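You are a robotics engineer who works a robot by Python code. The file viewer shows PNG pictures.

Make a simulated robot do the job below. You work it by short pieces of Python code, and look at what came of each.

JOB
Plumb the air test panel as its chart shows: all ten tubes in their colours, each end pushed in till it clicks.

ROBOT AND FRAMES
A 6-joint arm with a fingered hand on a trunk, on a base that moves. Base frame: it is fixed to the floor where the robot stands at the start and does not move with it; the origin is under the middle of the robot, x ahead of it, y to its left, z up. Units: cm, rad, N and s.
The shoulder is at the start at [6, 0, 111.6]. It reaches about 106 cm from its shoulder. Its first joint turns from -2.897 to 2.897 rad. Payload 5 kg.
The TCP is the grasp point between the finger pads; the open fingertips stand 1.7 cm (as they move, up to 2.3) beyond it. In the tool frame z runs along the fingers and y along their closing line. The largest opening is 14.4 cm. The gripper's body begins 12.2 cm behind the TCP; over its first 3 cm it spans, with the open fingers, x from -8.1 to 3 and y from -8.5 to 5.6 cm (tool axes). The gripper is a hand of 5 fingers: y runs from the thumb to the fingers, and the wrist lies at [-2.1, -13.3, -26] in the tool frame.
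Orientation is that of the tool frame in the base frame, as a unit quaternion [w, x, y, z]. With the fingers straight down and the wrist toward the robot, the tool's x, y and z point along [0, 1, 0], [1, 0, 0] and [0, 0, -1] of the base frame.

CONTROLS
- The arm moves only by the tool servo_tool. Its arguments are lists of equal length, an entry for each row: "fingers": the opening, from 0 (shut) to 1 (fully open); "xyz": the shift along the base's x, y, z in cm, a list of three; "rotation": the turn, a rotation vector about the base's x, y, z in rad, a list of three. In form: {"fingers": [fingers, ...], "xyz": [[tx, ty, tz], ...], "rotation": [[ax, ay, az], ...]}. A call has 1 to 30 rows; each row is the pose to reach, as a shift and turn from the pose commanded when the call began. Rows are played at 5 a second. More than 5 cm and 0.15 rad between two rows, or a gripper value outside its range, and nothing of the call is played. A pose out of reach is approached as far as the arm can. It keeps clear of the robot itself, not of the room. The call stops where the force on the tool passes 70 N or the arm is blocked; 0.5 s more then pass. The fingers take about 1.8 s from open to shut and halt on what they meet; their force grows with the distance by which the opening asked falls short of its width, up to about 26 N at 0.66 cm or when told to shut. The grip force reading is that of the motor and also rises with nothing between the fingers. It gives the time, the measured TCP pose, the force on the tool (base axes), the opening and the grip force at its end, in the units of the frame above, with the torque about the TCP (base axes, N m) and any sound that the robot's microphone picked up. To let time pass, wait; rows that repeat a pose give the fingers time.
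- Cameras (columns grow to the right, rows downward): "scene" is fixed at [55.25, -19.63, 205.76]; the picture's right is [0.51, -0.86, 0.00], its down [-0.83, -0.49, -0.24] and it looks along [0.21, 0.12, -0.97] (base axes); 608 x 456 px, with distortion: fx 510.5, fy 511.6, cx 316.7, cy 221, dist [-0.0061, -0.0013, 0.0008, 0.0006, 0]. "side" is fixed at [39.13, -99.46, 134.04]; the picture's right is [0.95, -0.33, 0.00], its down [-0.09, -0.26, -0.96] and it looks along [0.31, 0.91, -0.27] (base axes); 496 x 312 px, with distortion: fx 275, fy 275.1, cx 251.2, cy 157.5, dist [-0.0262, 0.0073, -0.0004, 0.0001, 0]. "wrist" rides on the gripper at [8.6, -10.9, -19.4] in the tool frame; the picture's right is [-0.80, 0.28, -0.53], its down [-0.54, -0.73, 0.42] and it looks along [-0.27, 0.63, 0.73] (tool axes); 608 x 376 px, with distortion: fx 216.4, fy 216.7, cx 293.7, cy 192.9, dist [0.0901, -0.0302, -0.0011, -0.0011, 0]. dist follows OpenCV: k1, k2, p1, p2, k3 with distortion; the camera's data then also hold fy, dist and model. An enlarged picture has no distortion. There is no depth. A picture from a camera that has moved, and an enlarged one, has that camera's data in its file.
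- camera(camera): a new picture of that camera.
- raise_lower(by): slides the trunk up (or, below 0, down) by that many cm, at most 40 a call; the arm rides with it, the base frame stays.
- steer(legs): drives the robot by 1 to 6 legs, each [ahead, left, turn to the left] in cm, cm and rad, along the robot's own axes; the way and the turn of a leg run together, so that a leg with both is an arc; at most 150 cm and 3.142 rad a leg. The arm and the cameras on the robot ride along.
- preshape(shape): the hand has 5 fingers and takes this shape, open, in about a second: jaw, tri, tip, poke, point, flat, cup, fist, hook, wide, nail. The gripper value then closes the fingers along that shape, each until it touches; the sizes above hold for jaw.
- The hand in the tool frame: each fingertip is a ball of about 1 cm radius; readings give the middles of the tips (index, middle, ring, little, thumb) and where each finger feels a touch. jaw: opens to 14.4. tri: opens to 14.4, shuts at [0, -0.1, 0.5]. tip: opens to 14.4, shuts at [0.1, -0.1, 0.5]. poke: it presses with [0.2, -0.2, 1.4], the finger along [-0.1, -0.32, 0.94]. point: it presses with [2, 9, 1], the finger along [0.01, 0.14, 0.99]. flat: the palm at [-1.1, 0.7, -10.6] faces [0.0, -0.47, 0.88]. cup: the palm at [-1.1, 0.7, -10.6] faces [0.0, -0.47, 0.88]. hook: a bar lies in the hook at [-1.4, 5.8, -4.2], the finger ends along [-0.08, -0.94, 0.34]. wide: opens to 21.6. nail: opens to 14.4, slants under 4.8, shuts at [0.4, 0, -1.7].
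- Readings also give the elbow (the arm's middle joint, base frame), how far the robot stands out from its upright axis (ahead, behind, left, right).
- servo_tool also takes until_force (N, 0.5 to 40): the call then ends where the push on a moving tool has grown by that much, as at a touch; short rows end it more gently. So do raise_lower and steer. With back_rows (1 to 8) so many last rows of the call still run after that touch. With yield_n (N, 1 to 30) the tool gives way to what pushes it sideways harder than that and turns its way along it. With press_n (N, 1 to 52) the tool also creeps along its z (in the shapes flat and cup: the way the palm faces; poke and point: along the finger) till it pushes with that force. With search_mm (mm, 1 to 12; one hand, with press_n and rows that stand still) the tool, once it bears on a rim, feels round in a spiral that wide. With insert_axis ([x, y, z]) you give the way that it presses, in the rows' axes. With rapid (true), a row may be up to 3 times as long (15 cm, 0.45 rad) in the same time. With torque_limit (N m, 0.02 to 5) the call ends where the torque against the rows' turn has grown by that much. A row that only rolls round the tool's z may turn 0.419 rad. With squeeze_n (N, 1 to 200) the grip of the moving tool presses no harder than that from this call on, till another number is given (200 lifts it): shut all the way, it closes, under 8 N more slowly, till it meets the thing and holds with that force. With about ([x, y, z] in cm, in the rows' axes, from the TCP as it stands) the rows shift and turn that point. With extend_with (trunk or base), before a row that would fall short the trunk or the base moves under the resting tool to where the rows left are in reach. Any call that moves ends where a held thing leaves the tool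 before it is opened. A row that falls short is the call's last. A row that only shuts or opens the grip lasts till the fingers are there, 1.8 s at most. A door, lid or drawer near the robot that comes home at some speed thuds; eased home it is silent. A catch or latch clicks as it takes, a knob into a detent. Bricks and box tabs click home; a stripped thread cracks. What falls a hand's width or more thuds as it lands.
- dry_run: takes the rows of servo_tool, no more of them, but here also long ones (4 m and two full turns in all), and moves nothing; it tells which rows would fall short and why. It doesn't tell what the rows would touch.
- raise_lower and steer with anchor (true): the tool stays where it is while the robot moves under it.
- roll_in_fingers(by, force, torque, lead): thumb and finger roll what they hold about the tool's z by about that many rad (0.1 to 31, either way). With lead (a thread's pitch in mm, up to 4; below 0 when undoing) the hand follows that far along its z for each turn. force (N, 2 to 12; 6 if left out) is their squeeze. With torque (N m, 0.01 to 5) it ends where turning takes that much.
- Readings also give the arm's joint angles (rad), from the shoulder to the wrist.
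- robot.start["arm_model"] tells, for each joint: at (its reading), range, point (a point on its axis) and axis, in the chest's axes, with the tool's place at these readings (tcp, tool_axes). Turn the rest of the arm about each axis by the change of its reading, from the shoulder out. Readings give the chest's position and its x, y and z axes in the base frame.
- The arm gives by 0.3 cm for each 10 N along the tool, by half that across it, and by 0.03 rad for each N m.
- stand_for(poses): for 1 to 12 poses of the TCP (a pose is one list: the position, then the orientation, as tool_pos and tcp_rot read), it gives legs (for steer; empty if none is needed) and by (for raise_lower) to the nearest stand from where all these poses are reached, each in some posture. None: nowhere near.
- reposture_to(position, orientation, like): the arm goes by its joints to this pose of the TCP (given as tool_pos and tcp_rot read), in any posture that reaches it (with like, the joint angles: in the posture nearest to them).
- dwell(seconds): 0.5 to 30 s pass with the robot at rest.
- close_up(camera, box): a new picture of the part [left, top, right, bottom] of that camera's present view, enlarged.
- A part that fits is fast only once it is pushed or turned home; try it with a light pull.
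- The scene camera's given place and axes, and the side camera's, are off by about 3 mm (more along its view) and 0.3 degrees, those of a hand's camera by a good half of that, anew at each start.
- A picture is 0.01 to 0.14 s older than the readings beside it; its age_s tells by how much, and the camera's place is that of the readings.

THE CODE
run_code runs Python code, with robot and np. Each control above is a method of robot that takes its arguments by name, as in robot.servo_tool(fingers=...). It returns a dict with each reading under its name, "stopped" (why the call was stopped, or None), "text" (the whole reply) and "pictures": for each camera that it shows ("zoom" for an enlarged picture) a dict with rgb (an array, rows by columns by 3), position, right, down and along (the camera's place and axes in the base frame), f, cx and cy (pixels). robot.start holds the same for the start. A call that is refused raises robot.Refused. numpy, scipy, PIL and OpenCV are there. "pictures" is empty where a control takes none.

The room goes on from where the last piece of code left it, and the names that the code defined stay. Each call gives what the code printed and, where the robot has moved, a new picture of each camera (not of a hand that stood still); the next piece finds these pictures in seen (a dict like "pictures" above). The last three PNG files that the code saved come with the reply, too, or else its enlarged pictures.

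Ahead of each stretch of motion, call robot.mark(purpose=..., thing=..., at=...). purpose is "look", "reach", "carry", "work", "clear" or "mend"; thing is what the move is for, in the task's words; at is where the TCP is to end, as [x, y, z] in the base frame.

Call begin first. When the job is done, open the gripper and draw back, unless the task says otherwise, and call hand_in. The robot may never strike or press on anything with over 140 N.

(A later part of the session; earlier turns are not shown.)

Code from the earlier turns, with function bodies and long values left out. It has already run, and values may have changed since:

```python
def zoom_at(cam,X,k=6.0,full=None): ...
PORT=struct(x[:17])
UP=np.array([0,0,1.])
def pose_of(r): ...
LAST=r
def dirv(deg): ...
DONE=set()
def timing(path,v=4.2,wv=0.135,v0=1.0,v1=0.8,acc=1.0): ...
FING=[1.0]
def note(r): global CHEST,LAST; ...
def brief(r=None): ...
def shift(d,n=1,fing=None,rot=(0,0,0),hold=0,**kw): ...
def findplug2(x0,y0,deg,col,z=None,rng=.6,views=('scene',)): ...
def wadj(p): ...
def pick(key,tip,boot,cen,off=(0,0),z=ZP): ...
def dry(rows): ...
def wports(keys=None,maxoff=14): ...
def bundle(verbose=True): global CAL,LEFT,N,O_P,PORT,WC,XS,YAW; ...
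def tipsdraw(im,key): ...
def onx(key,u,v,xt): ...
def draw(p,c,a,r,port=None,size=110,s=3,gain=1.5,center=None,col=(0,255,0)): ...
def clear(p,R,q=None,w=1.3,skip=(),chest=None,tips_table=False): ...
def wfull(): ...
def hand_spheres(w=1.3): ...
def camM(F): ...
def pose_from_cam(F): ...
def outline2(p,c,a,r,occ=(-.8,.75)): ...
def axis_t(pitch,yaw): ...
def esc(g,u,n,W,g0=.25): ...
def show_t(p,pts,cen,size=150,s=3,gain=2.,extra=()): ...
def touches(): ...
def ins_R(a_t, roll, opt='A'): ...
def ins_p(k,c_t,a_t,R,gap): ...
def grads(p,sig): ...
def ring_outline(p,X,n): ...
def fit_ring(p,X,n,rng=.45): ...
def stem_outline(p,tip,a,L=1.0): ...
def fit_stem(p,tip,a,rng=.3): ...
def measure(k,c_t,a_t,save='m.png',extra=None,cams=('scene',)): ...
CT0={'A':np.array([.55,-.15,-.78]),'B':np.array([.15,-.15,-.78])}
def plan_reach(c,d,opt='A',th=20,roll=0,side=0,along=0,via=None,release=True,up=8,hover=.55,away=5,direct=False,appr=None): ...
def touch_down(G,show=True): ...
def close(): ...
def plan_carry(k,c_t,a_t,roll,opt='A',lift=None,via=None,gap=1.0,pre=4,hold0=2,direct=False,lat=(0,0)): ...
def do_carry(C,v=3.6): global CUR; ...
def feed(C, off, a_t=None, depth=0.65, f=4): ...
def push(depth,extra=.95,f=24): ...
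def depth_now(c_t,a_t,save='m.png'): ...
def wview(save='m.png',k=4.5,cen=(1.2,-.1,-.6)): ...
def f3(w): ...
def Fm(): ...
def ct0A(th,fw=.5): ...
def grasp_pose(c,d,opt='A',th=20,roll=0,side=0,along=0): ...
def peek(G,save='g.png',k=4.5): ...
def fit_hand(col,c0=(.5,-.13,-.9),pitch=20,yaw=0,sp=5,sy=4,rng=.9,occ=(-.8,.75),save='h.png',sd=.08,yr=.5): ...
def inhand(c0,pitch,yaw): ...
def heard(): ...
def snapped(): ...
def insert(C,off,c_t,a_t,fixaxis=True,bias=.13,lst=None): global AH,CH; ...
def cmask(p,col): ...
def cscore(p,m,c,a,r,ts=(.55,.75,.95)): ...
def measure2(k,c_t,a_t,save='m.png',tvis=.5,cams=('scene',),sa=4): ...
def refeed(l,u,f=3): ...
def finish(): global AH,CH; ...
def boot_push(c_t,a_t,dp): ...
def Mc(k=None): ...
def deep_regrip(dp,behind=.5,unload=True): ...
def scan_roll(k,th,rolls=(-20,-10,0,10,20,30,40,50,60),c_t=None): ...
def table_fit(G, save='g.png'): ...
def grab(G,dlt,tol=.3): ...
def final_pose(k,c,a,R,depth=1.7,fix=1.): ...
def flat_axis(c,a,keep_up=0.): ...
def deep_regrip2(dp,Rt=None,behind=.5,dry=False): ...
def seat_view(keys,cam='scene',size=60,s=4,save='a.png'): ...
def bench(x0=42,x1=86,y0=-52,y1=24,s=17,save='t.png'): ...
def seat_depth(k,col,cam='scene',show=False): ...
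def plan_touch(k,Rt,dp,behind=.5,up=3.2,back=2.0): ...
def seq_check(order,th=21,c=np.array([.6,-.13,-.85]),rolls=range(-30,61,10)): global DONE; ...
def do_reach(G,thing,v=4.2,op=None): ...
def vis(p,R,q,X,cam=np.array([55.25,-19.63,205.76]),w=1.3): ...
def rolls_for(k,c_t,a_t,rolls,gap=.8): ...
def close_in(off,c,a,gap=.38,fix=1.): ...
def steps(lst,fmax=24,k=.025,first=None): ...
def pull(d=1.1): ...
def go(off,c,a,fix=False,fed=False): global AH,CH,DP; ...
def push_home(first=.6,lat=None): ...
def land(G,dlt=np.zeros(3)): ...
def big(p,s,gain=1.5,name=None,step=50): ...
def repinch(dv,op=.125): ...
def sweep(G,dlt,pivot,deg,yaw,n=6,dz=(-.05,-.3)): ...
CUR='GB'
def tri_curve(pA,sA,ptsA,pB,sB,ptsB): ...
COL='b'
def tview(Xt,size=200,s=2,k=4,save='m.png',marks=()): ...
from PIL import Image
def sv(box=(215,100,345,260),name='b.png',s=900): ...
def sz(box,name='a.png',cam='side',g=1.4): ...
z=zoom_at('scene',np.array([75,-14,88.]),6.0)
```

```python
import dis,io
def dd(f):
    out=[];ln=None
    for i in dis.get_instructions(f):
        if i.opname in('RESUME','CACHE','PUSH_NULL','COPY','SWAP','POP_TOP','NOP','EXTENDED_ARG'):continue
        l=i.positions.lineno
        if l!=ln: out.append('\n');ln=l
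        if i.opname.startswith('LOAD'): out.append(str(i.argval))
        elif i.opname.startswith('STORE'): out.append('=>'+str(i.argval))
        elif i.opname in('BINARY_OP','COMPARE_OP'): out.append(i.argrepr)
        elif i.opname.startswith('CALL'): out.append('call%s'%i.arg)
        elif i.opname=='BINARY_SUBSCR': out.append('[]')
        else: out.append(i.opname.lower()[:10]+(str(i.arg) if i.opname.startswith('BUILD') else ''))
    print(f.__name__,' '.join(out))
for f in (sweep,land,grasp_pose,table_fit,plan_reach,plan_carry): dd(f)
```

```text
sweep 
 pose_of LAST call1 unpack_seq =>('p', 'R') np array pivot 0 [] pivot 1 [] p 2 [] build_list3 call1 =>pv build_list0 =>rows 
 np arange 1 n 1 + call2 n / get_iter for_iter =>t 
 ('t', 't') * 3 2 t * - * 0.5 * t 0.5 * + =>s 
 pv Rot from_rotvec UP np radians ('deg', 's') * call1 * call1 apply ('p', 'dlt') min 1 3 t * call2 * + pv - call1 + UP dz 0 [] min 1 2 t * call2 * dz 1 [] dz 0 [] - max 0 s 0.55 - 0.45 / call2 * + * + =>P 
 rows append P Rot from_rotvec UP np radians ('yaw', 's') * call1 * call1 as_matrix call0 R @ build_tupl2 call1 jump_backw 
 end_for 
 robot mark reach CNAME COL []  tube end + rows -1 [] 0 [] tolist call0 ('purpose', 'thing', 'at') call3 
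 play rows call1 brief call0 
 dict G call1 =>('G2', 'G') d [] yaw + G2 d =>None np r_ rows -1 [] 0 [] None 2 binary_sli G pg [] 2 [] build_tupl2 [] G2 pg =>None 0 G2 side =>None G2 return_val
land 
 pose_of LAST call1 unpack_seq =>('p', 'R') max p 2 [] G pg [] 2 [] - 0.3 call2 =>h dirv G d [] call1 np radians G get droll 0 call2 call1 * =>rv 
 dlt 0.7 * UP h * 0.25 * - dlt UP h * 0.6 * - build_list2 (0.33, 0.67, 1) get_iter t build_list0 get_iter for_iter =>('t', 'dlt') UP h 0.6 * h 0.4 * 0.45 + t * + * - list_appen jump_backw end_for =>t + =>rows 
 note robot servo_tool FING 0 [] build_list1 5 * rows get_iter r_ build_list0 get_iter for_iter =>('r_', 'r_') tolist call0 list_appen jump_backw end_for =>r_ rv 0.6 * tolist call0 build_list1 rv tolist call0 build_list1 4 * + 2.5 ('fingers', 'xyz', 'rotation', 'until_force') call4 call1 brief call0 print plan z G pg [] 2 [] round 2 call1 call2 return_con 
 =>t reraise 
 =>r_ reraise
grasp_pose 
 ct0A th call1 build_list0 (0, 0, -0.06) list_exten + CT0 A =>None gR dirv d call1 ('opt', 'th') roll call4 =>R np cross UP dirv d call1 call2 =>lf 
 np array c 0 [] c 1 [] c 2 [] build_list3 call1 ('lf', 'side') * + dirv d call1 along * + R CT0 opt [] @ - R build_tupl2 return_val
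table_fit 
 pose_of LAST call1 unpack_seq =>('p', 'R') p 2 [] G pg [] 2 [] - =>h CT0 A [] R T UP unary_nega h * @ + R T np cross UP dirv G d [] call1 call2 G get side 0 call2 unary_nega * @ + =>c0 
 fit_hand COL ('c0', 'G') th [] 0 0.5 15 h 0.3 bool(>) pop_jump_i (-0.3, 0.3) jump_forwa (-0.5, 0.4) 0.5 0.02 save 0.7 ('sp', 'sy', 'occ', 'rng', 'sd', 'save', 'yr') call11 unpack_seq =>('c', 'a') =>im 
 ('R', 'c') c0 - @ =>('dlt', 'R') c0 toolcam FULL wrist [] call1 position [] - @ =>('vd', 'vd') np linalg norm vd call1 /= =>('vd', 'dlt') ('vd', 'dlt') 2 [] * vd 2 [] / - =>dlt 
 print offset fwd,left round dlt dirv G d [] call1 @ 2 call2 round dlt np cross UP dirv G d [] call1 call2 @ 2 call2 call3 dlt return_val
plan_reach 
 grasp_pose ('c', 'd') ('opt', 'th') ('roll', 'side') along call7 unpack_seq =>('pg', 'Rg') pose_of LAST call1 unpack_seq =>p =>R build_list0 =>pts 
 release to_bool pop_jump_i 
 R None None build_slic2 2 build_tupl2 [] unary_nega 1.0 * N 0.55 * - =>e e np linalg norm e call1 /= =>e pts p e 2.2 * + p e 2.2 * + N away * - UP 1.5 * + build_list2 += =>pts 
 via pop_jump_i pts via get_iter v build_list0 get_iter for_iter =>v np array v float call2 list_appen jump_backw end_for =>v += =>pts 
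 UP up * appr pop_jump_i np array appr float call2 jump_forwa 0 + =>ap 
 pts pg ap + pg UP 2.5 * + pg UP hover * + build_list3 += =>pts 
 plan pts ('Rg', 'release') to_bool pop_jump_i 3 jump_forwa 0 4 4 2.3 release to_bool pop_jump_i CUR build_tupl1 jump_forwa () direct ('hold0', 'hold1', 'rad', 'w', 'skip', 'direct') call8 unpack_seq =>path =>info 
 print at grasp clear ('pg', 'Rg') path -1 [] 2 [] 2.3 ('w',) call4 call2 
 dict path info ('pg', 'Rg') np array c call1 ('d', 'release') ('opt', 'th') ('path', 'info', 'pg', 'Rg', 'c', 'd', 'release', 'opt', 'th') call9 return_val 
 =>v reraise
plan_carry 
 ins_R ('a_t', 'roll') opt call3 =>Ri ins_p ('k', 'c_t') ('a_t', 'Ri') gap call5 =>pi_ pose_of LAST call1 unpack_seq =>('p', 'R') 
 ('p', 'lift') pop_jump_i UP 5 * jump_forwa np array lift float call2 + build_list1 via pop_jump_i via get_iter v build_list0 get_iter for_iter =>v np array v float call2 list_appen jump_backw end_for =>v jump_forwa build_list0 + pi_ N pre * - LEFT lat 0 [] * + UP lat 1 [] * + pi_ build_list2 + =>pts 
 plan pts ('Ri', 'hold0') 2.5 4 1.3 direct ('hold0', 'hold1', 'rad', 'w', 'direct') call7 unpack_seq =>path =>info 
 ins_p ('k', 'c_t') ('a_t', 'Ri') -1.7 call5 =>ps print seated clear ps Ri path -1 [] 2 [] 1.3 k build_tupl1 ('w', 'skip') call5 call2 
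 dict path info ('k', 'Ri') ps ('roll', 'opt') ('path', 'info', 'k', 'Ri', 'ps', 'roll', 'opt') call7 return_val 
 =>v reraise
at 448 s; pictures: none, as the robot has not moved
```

```python
PL={}
for nme,(x,y,dg) in dict(b1l=(54.7,18.6,178),b1r=(54.5,15.0,177),s1=(61.1,-.6,150),s2=(59.4,-2.9,147),s3=(59.1,-4.3,152),s4=(56.9,-6.2,153),b4a=(58,-23.6,62),b4b=(59.2,-25.8,38)).items():
    PL[nme]=findplug2(x,y,dg,'b');print(nme,PL[nme])
bench(48,72,-14,8,36)
```

```text
3), dtype=uint8))
b1r (array([54.565, 15.073, 86.52 ]), np.float64(177.1956705614071), np.float64(0.4507135140754568), array([[[175, 165, 147],
        [175, 165, 147],
        [175, 165, 147],
        ...,
        [ 96,  88,  78],
        [ 96,  88,  78],
        [ 96,  88,  78]],

       [[175, 165, 147],
        [175, 165, 147],
        [175, 165, 147],
        ...,
        [ 96,  88,  78],
        [ 96,  88,  78],
        [ 96,  88,  78]],

       [[175, 165, 147],
        [175, 165, 147],
        [175, 165, 147],
        ...,
        [ 96,  88,  78],
        [ 96,  88,  78],
        [ 96,  88,  78]],

       ...,

       [[211, 199, 175],
        [211, 199, 175],
        [211, 199, 175],
        ...,
        [201, 189, 166],
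        [202, 190, 166],
        [202, 190, 166]],

       [[211, 199, 175],
        [211, 199, 175],
        [211, 199, 175],
        ...,
        [201, 189, 166],
        [202, 190, 168],
        [202, 190, 168]],

       [[211, 199, 175],
        [211, 199, 175],
        [211, 199, 175],
        ...,
        [201, 189, 166],
        [202, 190, 168],
        [202, 190, 168]]], shape=(480, 480, 3), dtype=uint8))
s1 (array([60.969, -0.595, 86.52 ]), np.float64(149.87688948661508), np.float64(0.4320581434403243), array([[[174, 162, 141],
        [174, 162, 141],
        [174, 162, 141],
        ...,
        [157, 147, 129],
        [157, 147, 129],
        [157, 147, 129]],

       [[174, 162, 141],
        [174, 162, 141],
        [174, 162, 141],
        ...,
        [157, 147, 129],
        [157, 147, 129],
        [157, 147, 129]],

       [[174, 162, 141],
        [174, 162, 141],
        [174, 162, 141],
        ...,
        [157, 147, 129],
        [157, 147, 127],
        [157, 147, 127]],

       ...,

       [[187, 177, 154],
        [187, 177, 154],
        [187, 177, 154],
        ...,
        [ 45,  85, 163],
        [ 45,  85, 162],
        [ 45,  85, 162]],

       [[187, 177, 154],
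        [187, 177, 154],
        [187, 177, 154],
        ...,
        [ 45,  85, 162],
        [ 43,  84, 160],
        [ 43,  84, 160]],

       [[187, 177, 154],
        [187, 177, 154],
        [187, 177, 154],
        ...,
        [ 45,  85, 162],
        [ 43,  84, 159],
        [ 43,  84, 159]]], shape=(480, 480, 3), dtype=uint8))
s2 (array([59.492, -2.933, 86.52 ]), np.float64(146.19562088548716), np.float64(0.4395607676027457), array([[[174, 165, 139],
        [174, 165, 139],
        [174, 165, 139],
        ...,
        [136, 124, 108],
        [136, 124, 108],
        [136, 124, 108]],

       [[174, 165, 139],
        [174, 165, 139],
        [174, 165, 139],
        ...,
        [136, 124, 108],
        [136, 124, 108],
        [136, 124, 108]],

       [[174, 165, 139],
        [174, 165, 139],
        [174, 165, 139],
        ...,
        [136, 124, 108],
        [136, 124, 108],
        [136, 124, 108]],

       ...,

       [[192, 181, 157],
        [192, 181, 157],
        [192, 181, 157],
        ...,
        [ 42,  70, 133],
        [ 40,  69, 130],
        [ 40,  69, 129]],

       [[192, 183, 159],
        [192, 183, 159],
        [192, 183, 159],
        ...,
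        [ 42,  70, 133],
        [ 40,  69, 130],
        [ 40,  69, 129]],

       [[192, 183, 159],
        [192, 183, 159],
        [192, 183, 159],
        ...,
        [ 42,  70, 133],
        [ 40,  69, 130],
        [ 40,  69, 129]]], shape=(480, 480, 3), dtype=uint8))
s3 (array([59.022, -4.326, 86.52 ]), np.float64(151.56044304805235), np.float64(0.47695680921707767), array([[[103,  94,  82],
        [103,  94,  82],
        [103,  96,  82],
        ...,
        [106, 112, 127],
        [102, 108, 127],
        [100, 106, 127]],

       [[103,  94,  82],
        [103,  94,  82],
        [103,  96,  82],
        ...,
        [102, 109, 127],
        [ 97, 106, 127],
        [ 96, 105, 127]],

       [[103,  94,  82],
        [103,  94,  82],
        [103,  96,  82],
        ...,
        [ 91, 103, 129],
        [ 88, 100, 129],
        [ 85, 100, 129]],

       ...,

       [[192, 180, 154],
        [192, 180, 154],
        [192, 180, 156],
        ...,
        [133, 123, 105],
        [133, 123, 105],
        [133, 123, 105]],

       [[193, 180, 156],
        [193, 180, 156],
        [193, 180, 156],
        ...,
        [133, 123, 105],
        [133, 123, 105],
        [133, 123, 105]],

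       [[193, 180, 156],
        [193, 180, 156],
        [193, 180, 156],
        ...,
        [133, 123, 105],
        [133, 123, 105],
        [133, 123, 105]]], shape=(480, 480, 3), dtype=uint8))
s4 (array([57.087, -6.21 , 86.52 ]), np.float64(151.17784493746657), np.float64(0.42450998397218637), array([[[115, 106,  91],
        [115, 106,  91],
        [117, 108,  93],
        ...,
        [129, 118, 102],
        [129, 118, 102],
        [129, 118, 102]],

       [[117, 108,  93],
        [117, 108,  93],
        [118, 109,  94],
        ...,
        [129, 118, 102],
        [129, 118, 102],
        [129, 118, 102]],

       [[120, 109,  94],
        [118, 109,  94],
        [120, 111,  96],
        ...,
        [129, 118, 102],
        [129, 118, 102],
        [129, 118, 102]],

       ...,

       [[193, 181, 156],
        [193, 181, 156],
        [195, 183, 157],
        ...,
        [181, 168, 145],
        [181, 168, 145],
        [181, 168, 145]],

       [[193, 181, 156],
        [193, 181, 156],
        [195, 183, 157],
        ...,
        [181, 168, 145],
        [181, 168, 145],
        [181, 168, 145]],

       [[193, 181, 156],
        [193, 181, 156],
        [195, 183, 157],
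        ...,
        [181, 168, 145],
        [181, 168, 145],
        [181, 168, 145]]], shape=(480, 480, 3), dtype=uint8))
b4a (array([ 57.879, -23.766,  86.52 ]), np.float64(58.122491909123426), np.float64(0.4430683790140247), array([[[169, 159, 135],
        [169, 159, 135],
        [169, 159, 135],
        ...,
        [160, 148, 130],
        [160, 148, 130],
        [160, 148, 130]],

       [[169, 159, 135],
        [169, 159, 135],
        [169, 159, 135],
        ...,
        [160, 148, 130],
        [160, 148, 130],
        [160, 148, 130]],

       [[169, 159, 135],
        [169, 159, 135],
        [169, 159, 135],
        ...,
        [160, 148, 130],
        [160, 148, 130],
        [160, 148, 130]],

       ...,

       [[175, 163, 141],
        [175, 163, 141],
        [175, 162, 141],
        ...,
        [ 31,  57, 102],
        [ 31,  55,  99],
        [ 31,  55,  97]],

       [[175, 163, 141],
        [175, 163, 141],
        [175, 162, 141],
        ...,
        [ 31,  57, 102],
        [ 31,  55,  99],
        [ 31,  55,  97]],

       [[175, 163, 141],
        [175, 163, 141],
        [175, 162, 141],
        ...,
        [ 31,  57, 102],
        [ 31,  55,  99],
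        [ 31,  55,  97]]], shape=(480, 480, 3), dtype=uint8))
b4b (array([ 59.041, -25.876,  86.52 ]), np.float64(35.92835517725221), np.float64(0.5079608544974684), array([[[165, 154, 135],
        [165, 154, 135],
        [163, 153, 133],
        ...,
        [165, 153, 133],
        [165, 153, 133],
        [165, 153, 133]],

       [[165, 154, 135],
        [165, 154, 135],
        [163, 153, 133],
        ...,
        [165, 153, 133],
        [165, 153, 133],
        [165, 153, 133]],

       [[165, 153, 135],
        [165, 153, 135],
        [163, 153, 133],
        ...,
        [165, 153, 133],
        [165, 153, 133],
        [165, 153, 133]],

       ...,

       [[174, 162, 141],
        [174, 162, 141],
        [172, 160, 139],
        ...,
        [148, 136, 118],
        [148, 138, 120],
        [148, 138, 120]],

       [[174, 162, 141],
        [174, 162, 141],
        [172, 160, 139],
        ...,
        [148, 136, 118],
        [148, 138, 120],
        [148, 138, 120]],

       [[174, 162, 141],
        [174, 162, 141],
        [172, 160, 139],
        ...,
        [148, 136, 118],
        [148, 138, 120],
        [148, 138, 120]]], shape=(480, 480, 3), dtype=uint8))
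at 448 s; pictures: t.png
```

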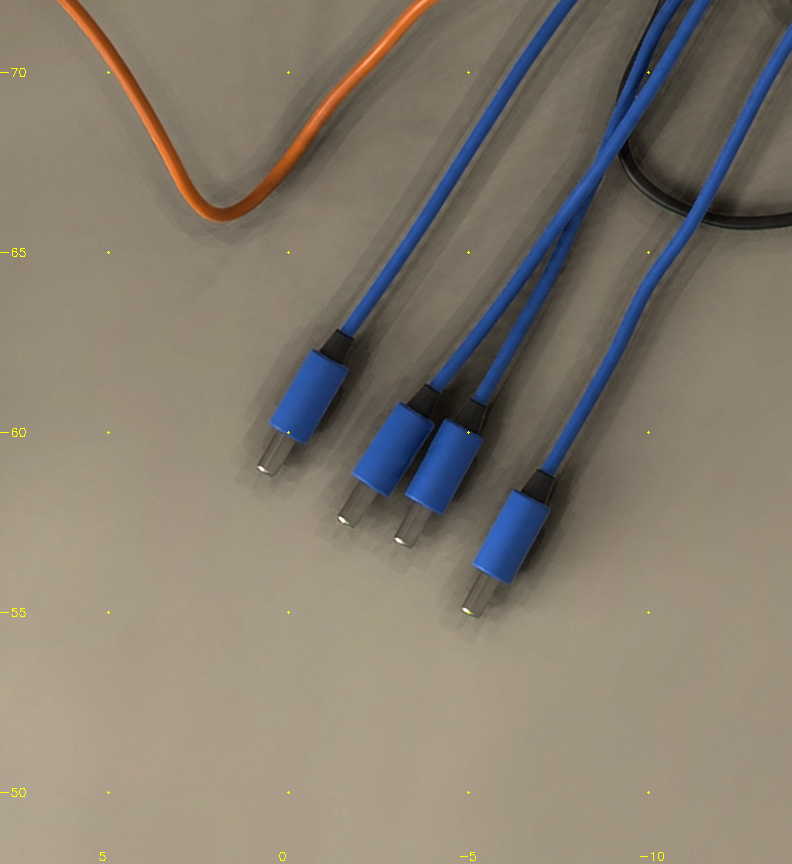

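```python
PL={k:v[:3] for k,v in PL.items()}
c,d=PL['s1'][:2]
G=plan_reach(c,d,'A',21,4,side=-.3,up=7,via=[(50.8,-41,94),(54,-24,99)],hover=.8,release=False);G['side']=-.3
rows=timing(G['path'],v=4.2,v0=.8,v1=.5,acc=.8);print(len(rows))
print([ (np.round(r[0],0).tolist(),int(np.degrees(np.arctan2(r[1][1,0],r[1][0,0])))) for r in rows[::4]])
```

```text
{'ok': True, 'L': np.float64(55.3), 'rot': 3.38, 'margin': np.float64(0.57), 'j6min': np.float64(0.81), 'j4min': np.float64(1.5), 'clear': (2.83, 'table', 10), 'at': 0.97, 'q': array([ 0.26,  0.77,  1.5 ,  0.33,  1.37, -1.96])}
at grasp (2.03, 'table', 10)
31
[([50.0, -42.0, 88.0], -28), ([51.0, -38.0, 95.0], -14), ([53.0, -30.0, 97.0], 10), ([54.0, -24.0, 98.0], 39), ([56.0, -18.0, 97.0], 67), ([58.0, -12.0, 96.0], 95), ([60.0, -6.0, 94.0], 125), ([61.0, -0.0, 89.0], 148)]
at 448 s; pictures: none, as the robot has not moved
```

```python
robot.mark(purpose='clear',thing='blue tube on the bench',at=[50.6,-41.6,91])
shift([0,0,0],n=1,fing=.13);print(FING,LAST['width'])
G=plan_reach(c,d,'A',21,4,side=-.3,up=7,via=[(50.8,-41.5,94),(54,-24,99)],hover=.8,release=False);G['side']=-.3
do_reach(G,'blue tube end')
dlt=table_fit(G)
bench(40,86,-56,24,13)
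```

```text
[0.13] 1.98
{'ok': True, 'L': np.float64(55.5), 'rot': 3.38, 'margin': np.float64(0.56), 'j6min': np.float64(0.81), 'j4min': np.float64(1.5), 'clear': (2.83, 'table', 10), 'at': 0.97, 'q': array([ 0.27,  0.77,  1.5 ,  0.33,  1.37, -1.96])}
at grasp (2.03, 'table', 10)
t 457.4 p [61.42, -0.23, 86.39] F [-0.2, 0.4, -0.6] w 2.11 g 0.0 tips [0.4, 2.09, -1.52] [0.31, -2.26, -1.64] q [0.265, 0.77, 0.0, 1.501, 0.333, 1.365, -1.95] stop None ["joints allow a turn about the tool's z of: [3.491, -0.873]"]
in hand c [ 0.347 -0.43   0.052] pitch 21.2 yaw -1.1 score 0.596
offset fwd,left 0.15 0.05
at 457 s; pictures: scene, wrist, side, g.png, t.png
```

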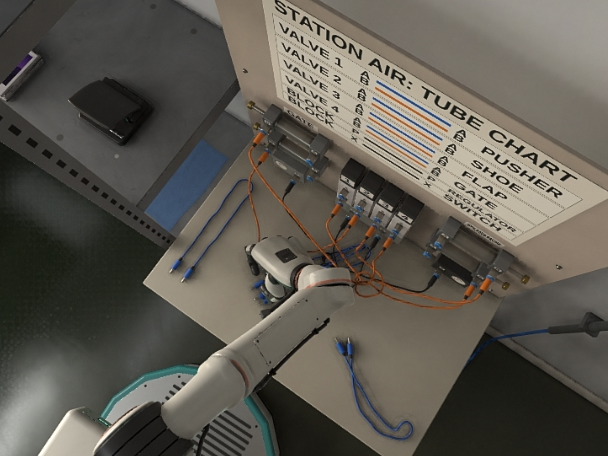

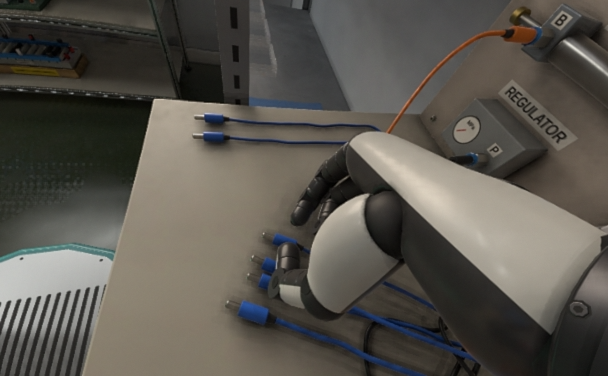

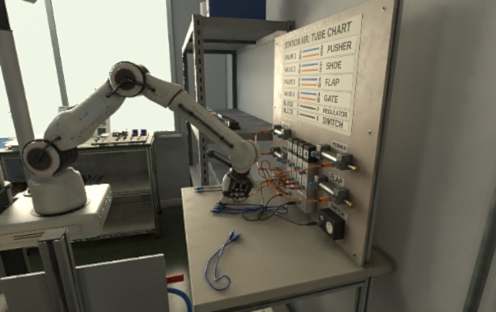

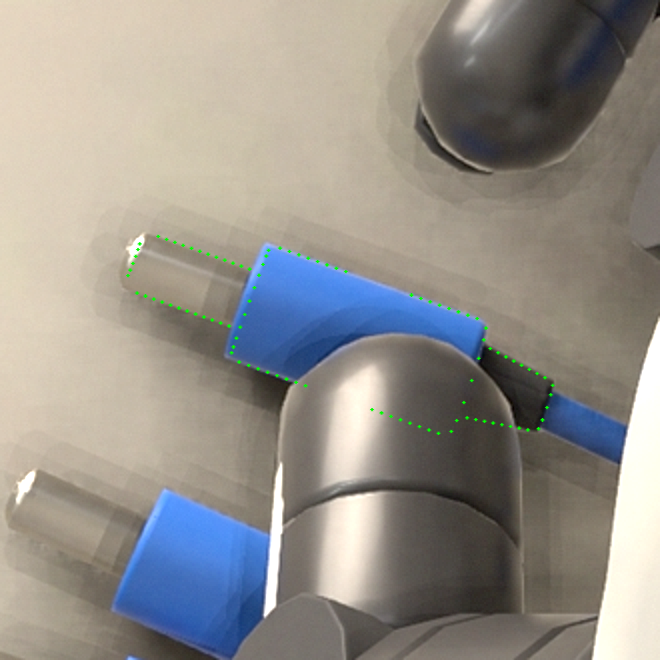

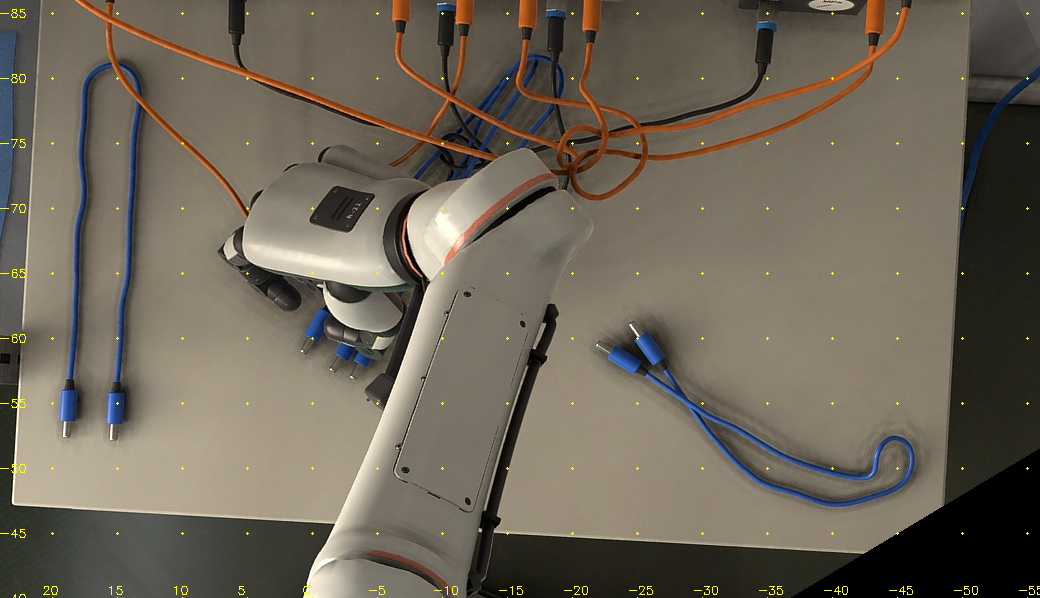

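```python
r_=grab(G,dlt*.7);print(r_)
```

```text
t 458.6 p [61.21, -0.15, 86.02] F [0.3, -0.3, 0.5] w 2.09 g 0.0 tips [0.4, 2.09, -1.52] [0.29, -2.33, -1.83] q [0.264, 0.77, 0.0, 1.508, 0.337, 1.356, -1.951] stop stopped in row 3: the force on the tool changed by as much as was asked; the commanded pose now lies on the row's line, as far along as the tool got ['touch: [-, -, -, -, [-0.08, -3.22, -0.92]]', "joints allow a turn about the tool's z of: [3.491, -0.873]", "stopped in row 3: the force on the tool changed by as much as was asked; the commanded pose now lies on the row's line, as far along as the tool got"]
plan z 85.61
HIGH
None
at 459 s; pictures: scene, wrist, side, g.png
```

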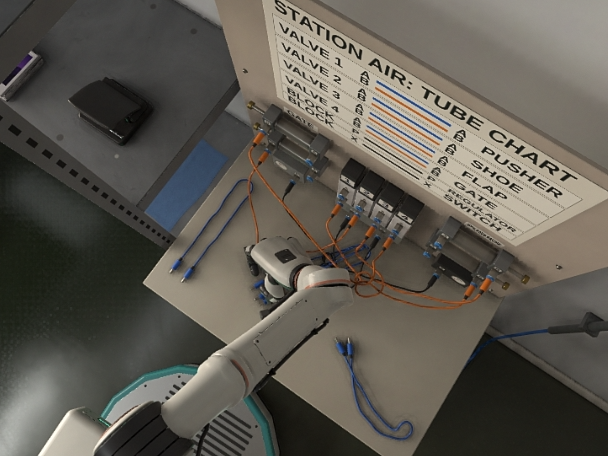

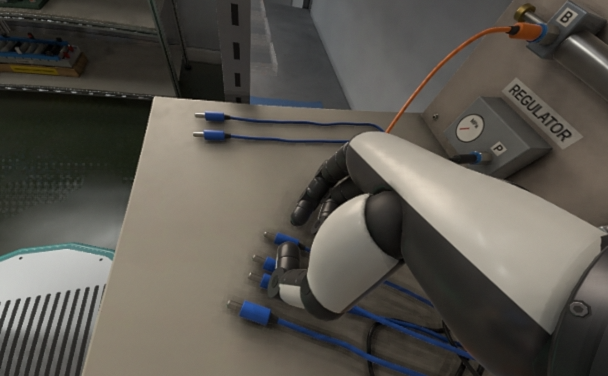

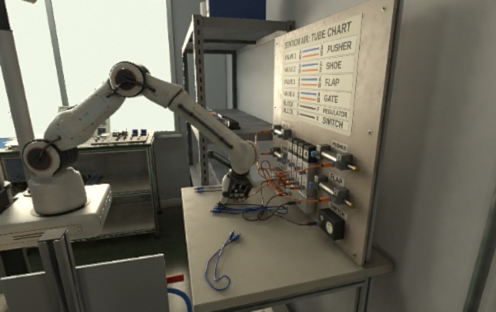

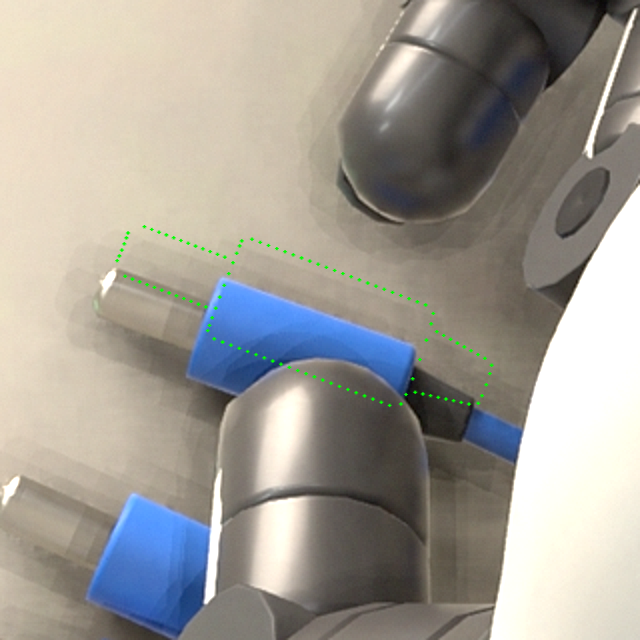

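```python
ix=-np.cross(UP,dirv(G['d']))
h=pose_of(LAST)[0][2]-G['pg'][2]
rows=[ix*.45+UP*.05,ix*.85-UP*.05,ix*1.1-UP*.25,ix*1.15-UP*.45,ix*1.15-UP*.65,ix*1.15-UP*.85]
note(robot.servo_tool(fingers=[FING[0]]*6,xyz=[r.tolist() for r in rows],rotation=[[0,0,0]]*6,until_force=2.5));brief()
if pose_of(LAST)[0][2]<G['pg'][2]+.25:
    close();c_t,a_t,_=fit_hand(COL,CT0['A']+[0,0,-.08],G['th'],0,sp=.5,sy=8,rng=.8)
else: peek(G)
```

```text
t 460.2 p [61.7, 0.8, 85.69] F [0.4, -0.2, 0.5] w 2.19 g 0.1 tips [0.4, 2.09, -1.52] [0.29, -2.33, -1.83] q [0.246, 0.782, 0.0, 1.497, 0.349, 1.344, -1.937] stop stopped in row 5: the force on the tool changed by as much as was asked; the commanded pose now lies on the row's line, as far along as the tool got ["joints allow a turn about the tool's z of: [3.491, -0.873]", "stopped in row 5: the force on the tool changed by as much as was asked; the commanded pose now lies on the row's line, as far along as the tool got"]
t 462.7 p [61.72, 0.76, 85.68] F [0.7, 0.1, 2.3] w 0.16 g 6.0 tips [0.47, 1.04, -1.51] [0.31, -1.49, -1.71] q [0.246, 0.782, 0.0, 1.496, 0.349, 1.344, -1.937] stop None ['mean force: [0.17, -0.15, 2.01]', 'touch: [[0.28, 0.31, -1.06], -, -, -, [0.13, -0.63, -1.1]]', "joints allow a turn about the tool's z of: [3.491, -0.873]"]
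in hand c [ 0.259 -0.21  -0.849] pitch 21.2 yaw 1.2 score 0.564
at 463 s; pictures: scene, wrist, side, h.png
```

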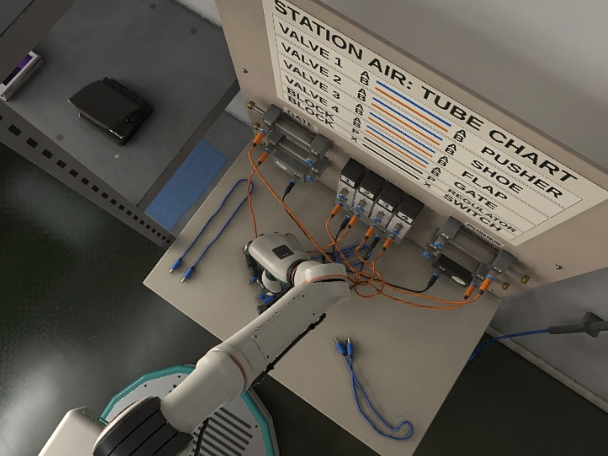

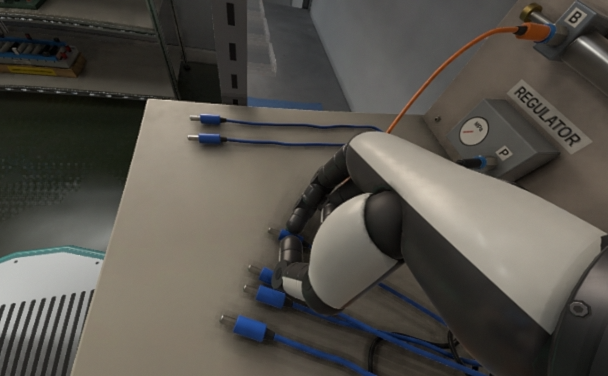

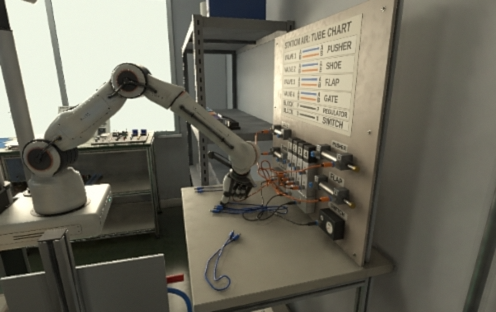

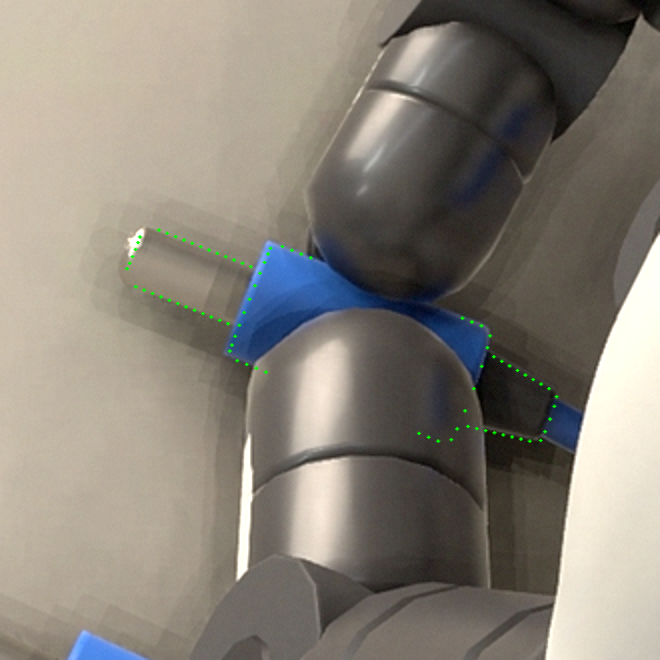

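```python
note(robot.dwell(seconds=.5));brief()
print(CT0, f3(0.5) if False else '')
dd(repinch);dd(close);dd(do_carry);dd(go);dd(inhand);dd(feed);dd(close_in)
```

```text
t 463.6 p [61.72, 0.77, 85.67] F [0.7, -0.5, 2.0] w 0.16 g 5.9 tips [0.47, 1.04, -1.51] [0.31, -1.49, -1.71] q [0.246, 0.782, 0.0, 1.496, 0.349, 1.344, -1.937] stop None ['mean force: [1.18, -0.28, 2.16]', 'touch: [[0.43, 0.33, -0.96], -, -, -, [0.21, -0.75, -0.96]]']
{'A': array([ 0.505, -0.15 , -0.769]), 'B': array([ 0.753, -0.15 , -0.873])} 
repinch 
 UP 0.5 * dv 0.15 * + UP 0.6 * dv 0.6 * + UP 0.3 * dv + dv UP 0.02 * + dv UP 0.02 * + build_list5 =>rows 
 note robot servo_tool 0 0 0 ('op', 'op') build_list5 rows get_iter r_ build_list0 get_iter for_iter =>('r_', 'r_') tolist call0 list_appen jump_backw end_for =>r_ build_list0 (0, 0, 0) list_exten build_list1 5 * ('fingers', 'xyz', 'rotation') call3 call1 op FING 0 =>None 
 shift build_list0 (0, 0, -0.6) list_exten 3 2.5 ('n', 'until_force') call3 brief call0 close call0 
 fit_hand COL CT0 A [] build_list0 (-0.05, 0, -0.15) list_exten + G th [] 0 0.5 8 0.8 ('sp', 'sy', 'rng') call7 unpack_seq =>('c_t', 'a_t') =>('_', 'c_t') a_t build_tupl2 return_val 
 =>r_ reraise
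close 
 shift build_list0 (0, 0, 0) list_exten 3 0 6 2 build_list0 (0, 0, -1) list_exten ('n', 'fing', 'squeeze_n', 'press_n', 'insert_axis') call6 brief call0 return_con
do_carry 
 C info [] ok [] to_bool pop_jump_i C info [] margin [] 0.02 bool(>) pop_jump_i None raise_vara 
 C k [] =>CUR robot mark carry CNAME COL []  tube end to  + NAME CUR [] + C ps [] tolist call0 ('purpose', 'thing', 'at') call3 
 play timing C path [] v 0.6 0.5 0.6 ('v', 'v0', 'v1', 'acc') call5 0 200 ('fing', 'squeeze_n') call3 brief call0 return_con
go 
 fed to_bool pop_jump_i c C c_t =>None feed C ('off', 'fix') to_bool pop_jump_i a jump_forwa None call3 
 depth_now ('c', 'a') call2 unpack_seq =>dp =>CH =>AH =>o2 CH copy call0 =>('c_in', 'dp') =>DP 
 dp 0.1 bool(<) pop_jump_i print NOT ENTERED call1 return_con 
 steps dp 0.25 bool(>) pop_jump_i max 0.85 dp - 0.25 call2 0.2 + build_list1 jump_forwa 0.5 0.45 build_list2 call1 =>ok 
 ok to_bool pop_jump_i 
 depth_now CH AH 0.1 * - AH call2 unpack_seq =>dp =>CH =>AH =>('o2', 'dp') =>DP c_in CH - AH @ =>slip print dp round dp 2 call2 slip round slip 2 call2 call4 
 dp 0.45 bool(<) pop_jump_i return_con 
 slip 0.28 bool(>) pop_jump_i CH 0 [] 0.1 bool(<) pop_jump_i return_con 
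 max 0.3 1.0 dp - call2 0.25 0.2 0.2 build_tupl4 get_iter for_iter =>st 
 Fm call0 unary_nega N @ =>F0 steps st build_list1 call1 =>ok 
 ok to_bool pop_jump_i jump_forwa 
 depth_now CH AH 0.05 * - AH call2 unpack_seq =>dp =>CH =>AH =>('o2', 'dp') =>DP 
 CH 0 [] 0.08 bool(<) pop_jump_i jump_backw return_con 
 end_for 
 ok to_bool pop_jump_i return_con 
 pull max Fm call0 unary_nega N @ 4 call2 0.045 * 0.2 + call1 wview call0 return_con
inhand 
 fit_hand COL ('c0', 'pitch') yaw 2.5 2.5 None 0.05 0.5 ('sp', 'sy', 'save', 'sd', 'rng') call9 unpack_seq =>('c_t', 'a_t') =>('im', 'c_t') a_t build_tupl2 return_val
feed 
 robot mark work CNAME COL []  tube end into  + NAME CUR [] + C ps [] tolist call0 ('purpose', 'thing', 'at') call3 
 off N @ unary_nega =>('gap', 'off') N off N @ * - unary_nega =>cor pose_of LAST call1 unpack_seq =>('p', 'R') np zeros 3 call1 =>rv np zeros 3 call1 =>ab 
 a_t pop_jump_i 
 ('R', 'a_t') @ =>w np cross w N call2 =>ax np linalg norm ax call1 =>s 
 s np radians 2.5 call1 bool(>) pop_jump_i ('ax', 's') / np arcsin s call1 * =>('rv', 'R') C c_t [] a_t TIPL * + @ =>ab 
 max 2 int np ceil max np linalg norm cor call1 0.3 / np linalg norm rv call1 0.06 / call2 call1 call1 call2 =>m max gap 0.4 - 0 call2 =>g1 
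 np arange 1 m 1 + call2 m / get_iter t build_list0 get_iter for_iter =>t cor t * N g1 * t * t * + rv t * build_tupl2 list_appen jump_backw end_for =>rows =>t 
 int np ceil ('gap', 'depth') + g1 - 0.25 / call1 call1 =>n rows np arange 1 n 1 + call2 n / get_iter t build_list0 get_iter for_iter =>t cor N ('g1', 'gap') depth + g1 - t * + * + rv build_tupl2 list_appen jump_backw end_for =>t += =>rows 
 rows get_iter d_ r_ build_list0 get_iter for_iter unpack_seq =>d_ =>r_ d_ ab + Rot from_rotvec r_ call1 apply ab call1 - tolist call0 list_appen jump_backw end_for =>xyz =>d_ =>r_ 
 note robot servo_tool 0 build_list1 len rows call1 * xyz rows get_iter _ r_ build_list0 get_iter for_iter unpack_seq =>_ =>r_ r_ tolist call0 list_appen jump_backw end_for =>r_ =>_ f ('fingers', 'xyz', 'rotation', 'until_force') call4 call1 brief call0 return_con 
 =>t reraise 
 =>t reraise 
 =>r_ =>d_ reraise 
 =>r_ =>_ reraise
close_in 
 robot mark work CNAME COL []  tube end into  + NAME CUR [] + C ps [] tolist call0 ('purpose', 'thing', 'at') call3 
 pose_of LAST call1 unpack_seq =>('p', 'R') ('R', 'a') @ =>w np cross w N call2 =>ax np linalg norm ax call1 =>('s', 'ax') s / np arcsin s call1 * fix * =>rv 
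 final_pose CUR ('c', 'a') ('R', 'fix') ('fix',) call5 unpack_seq =>('p2', 'R2') ik ('p2', 'R2') np array LAST joint angles [] call1 call3 unpack_seq =>('q2', 'ok') clear ('p2', 'R2') q2 1.3 CUR build_tupl1 ('skip',) call5 =>cl print seated ('cl', 'ok') q2 IDX [] round 2 call1 call4 
 cl 0 [] 0 bool(>) pop_jump_i ok to_bool pop_jump_i None raise_vara 
 ('R', 'c') a TIPL * + @ =>ab off N off N @ * - unary_nega =>cor max off N @ unary_nega gap - 0 call2 =>g1 
 max 2 int np ceil max np linalg norm cor call1 0.3 / np linalg norm rv call1 0.06 / call2 call1 call1 call2 =>m np arange 1 m 1 + call2 m / =>ts 
 note robot servo_tool 0 build_list1 m * ts get_iter t build_list0 get_iter for_iter =>t cor t * N g1 * t * t * + ab + Rot from_rotvec rv t * call1 apply ab call1 - tolist call0 list_appen jump_backw end_for =>t ts get_iter t build_list0 get_iter for_iter =>t rv t * tolist call0 list_appen jump_backw end_for =>t ('fingers', 'xyz', 'rotation') call3 call1 brief call0 return_con =>t reraise =>t reraise
at 464 s; pictures: scene, wrist, side
```

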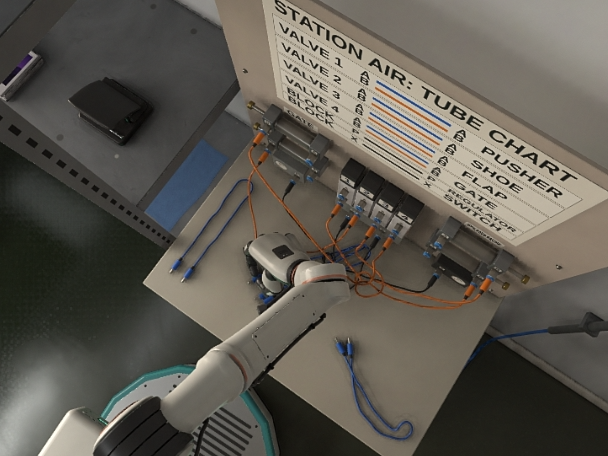

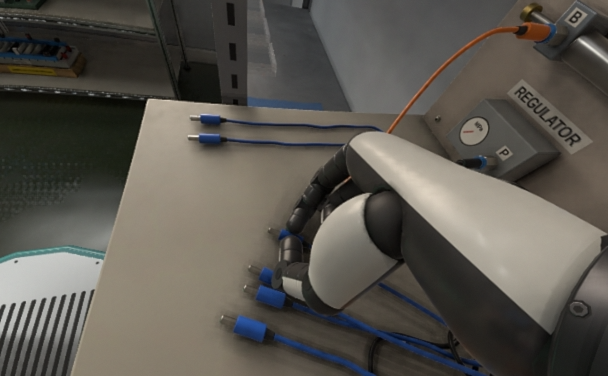

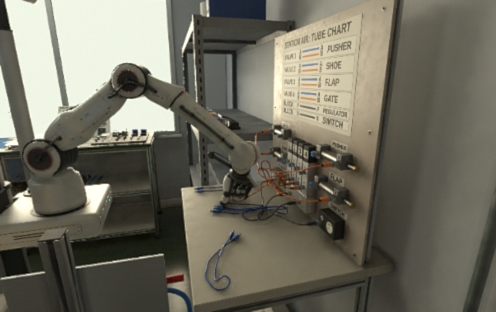

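```python
def repinch2(dv,back=0.,op=.125):
    robot.mark(purpose='mend',thing='blue tube end (shallow pinch)',at=(pose_of(LAST)[0]+dv).tolist())
    b=-dirv(G['d'])*back
    rows=[UP*.5+dv*.15,UP*.6+dv*.6,UP*.3+dv,dv+UP*.04,dv+UP*.04+b]
    note(robot.servo_tool(fingers=[0,0,0,op,op],xyz=[r.tolist() for r in rows],rotation=[[0,0,0]]*5));FING[0]=op
    shift([0,0,-.6],n=3,until_force=2.5);brief();close()
    c_t,a_t,_=fit_hand(COL,CT0['A']+[-.05,0,-.15],G['th'],0,sp=.5,sy=8,rng=.8);return c_t,a_t
c_t,a_t=repinch2(ix*.9,.25)
```

```text
t 466.3 p [62.63, 1.5, 85.53] F [0.6, -0.8, 1.6] w 1.85 g 0.0 tips [0.41, 1.88, -1.62] [0.45, -2.07, -1.76] q [0.234, 0.798, 0.0, 1.471, 0.353, 1.344, -1.923] stop stopped in row 3: the force on the tool changed by as much as was asked; the commanded pose now lies on the row's line, as far along as the tool got ['touch: [[-0.37, 2.46, -0.78], -, -, -, -]', "joints allow a turn about the tool's z of: [3.491, -0.873]", "stopped in row 3: the force on the tool changed by as much as was asked; the commanded pose now lies on the row's line, as far along as the tool got"]
t 468.6 p [62.6, 1.51, 85.49] F [0.4, -1.0, 2.1] w 0.43 g 6.0 tips [0.43, 1.06, -1.59] [0.23, -1.49, -1.73] q [0.232, 0.798, 0.0, 1.473, 0.353, 1.342, -1.923] stop None ['mean force: [0.47, -0.62, 2.39]', 'touch: [[0.44, 0.41, -1.1], -, -, -, [0.24, -0.76, -1.37]]', "joints allow a turn about the tool's z of: [3.491, -0.873]"]
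in hand c [ 0.413 -0.073 -0.943] pitch 21.2 yaw 1.2 score 0.575
at 469 s; pictures: scene, wrist, side, h.png
```

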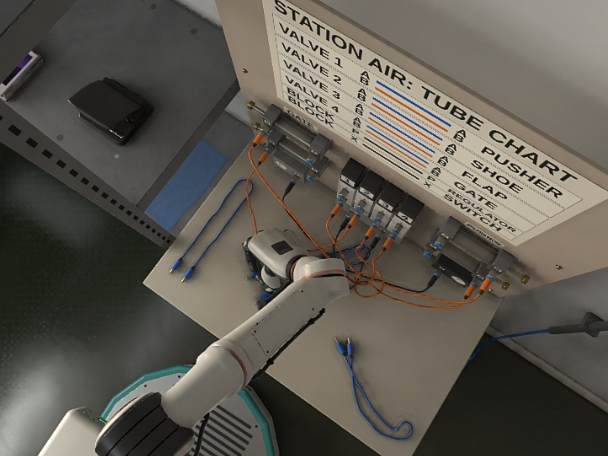

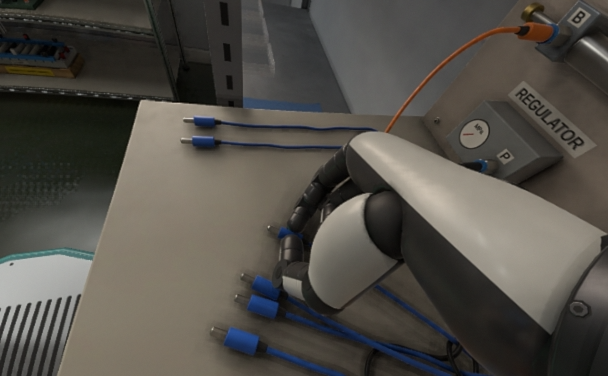

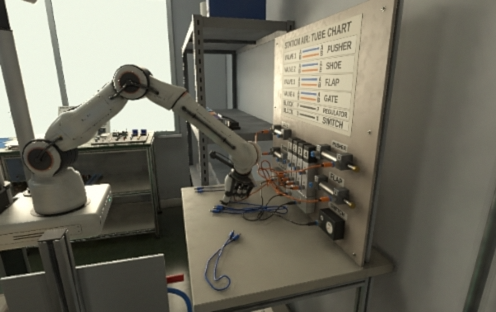

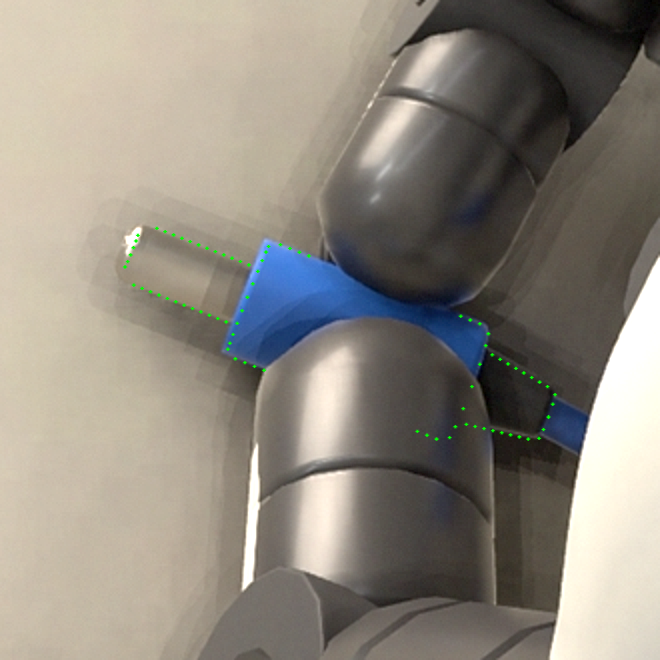

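```python
dd(tri_curve)
zs=sz([240,125,320,215],'a.png');zc=sz([235,130,395,300],'b.png','scene')
print(zs['rgb'].shape,zs['f'],zs['cx'],zs['cy'],zc['rgb'].shape,zc['f'],zc['cx'],zc['cy'])
```

```text
tri_curve 
 np array ptsB float call2 =>B np linspace 0 len B call1 1 - 400 call3 =>t np c_ np interp t range len B call1 call1 B None None build_slic2 0 build_tupl2 [] call3 np interp t range len B call1 call1 B None None build_slic2 1 build_tupl2 [] call3 build_tupl2 [] =>Bd 
 Bd get_iter u v build_list0 get_iter for_iter unpack_seq =>('u', 'v') ray ('pB', 'u') 0.5 + sB / 0.5 - v 0.5 + sB / 0.5 - call3 list_appen jump_backw end_for =>RB =>u =>v build_list0 =>out 
 enumerate ptsA call1 get_iter for_iter unpack_seq =>i unpack_seq =>('u', 'v') 
 ray ('pA', 'u') 0.5 + sA / 0.5 - v 0.5 + sA / 0.5 - call3 unpack_seq =>('o', 'd') build_list0 =>res 
 enumerate RB call1 get_iter for_iter unpack_seq =>j unpack_seq =>o2 =>d2 
 np linalg lstsq np c_ d d2 unary_nega build_tupl2 [] o2 o - None ('rcond',) call3 0 [] =>s res append np linalg norm ('o', 'd') s 0 [] * + o2 - d2 s 1 [] * - call1 j ('o', 'd') s 0 [] * + build_tupl3 call1 jump_backw 
 end_for 
 np array res get_iter r build_list0 get_iter for_iter =>r r 0 [] list_appen jump_backw end_for =>r call1 =>e range len e call1 call1 get_iter j build_list0 get_iter for_iter =>j e j [] 0.25 bool(<) pop_jump_i jump_backw e j [] e max j 1 - 0 call2 [] bool(<=) pop_jump_i jump_backw e j [] e min j 1 + len e call1 1 - call2 [] bool(<=) pop_jump_i jump_backw j list_appen jump_backw end_for =>mins =>j 
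 print ('u', 'v') build_tupl2 mins get_iter j build_list0 get_iter for_iter =>j round t j [] 1 call2 res j [] 2 [] round 2 call1 tolist call0 round e j [] 2 call2 build_tupl3 list_appen jump_backw end_for =>j call2 jump_backw 
 end_for return_con 
 =>v =>u reraise 
 =>r reraise =>j reraise 
 =>j reraise
(312, 496, 3) 949.8 148.1 112.4 (454, 608, 3) 1367.0 308.5 243.3
at 469 s; pictures: a.png, b.png
```

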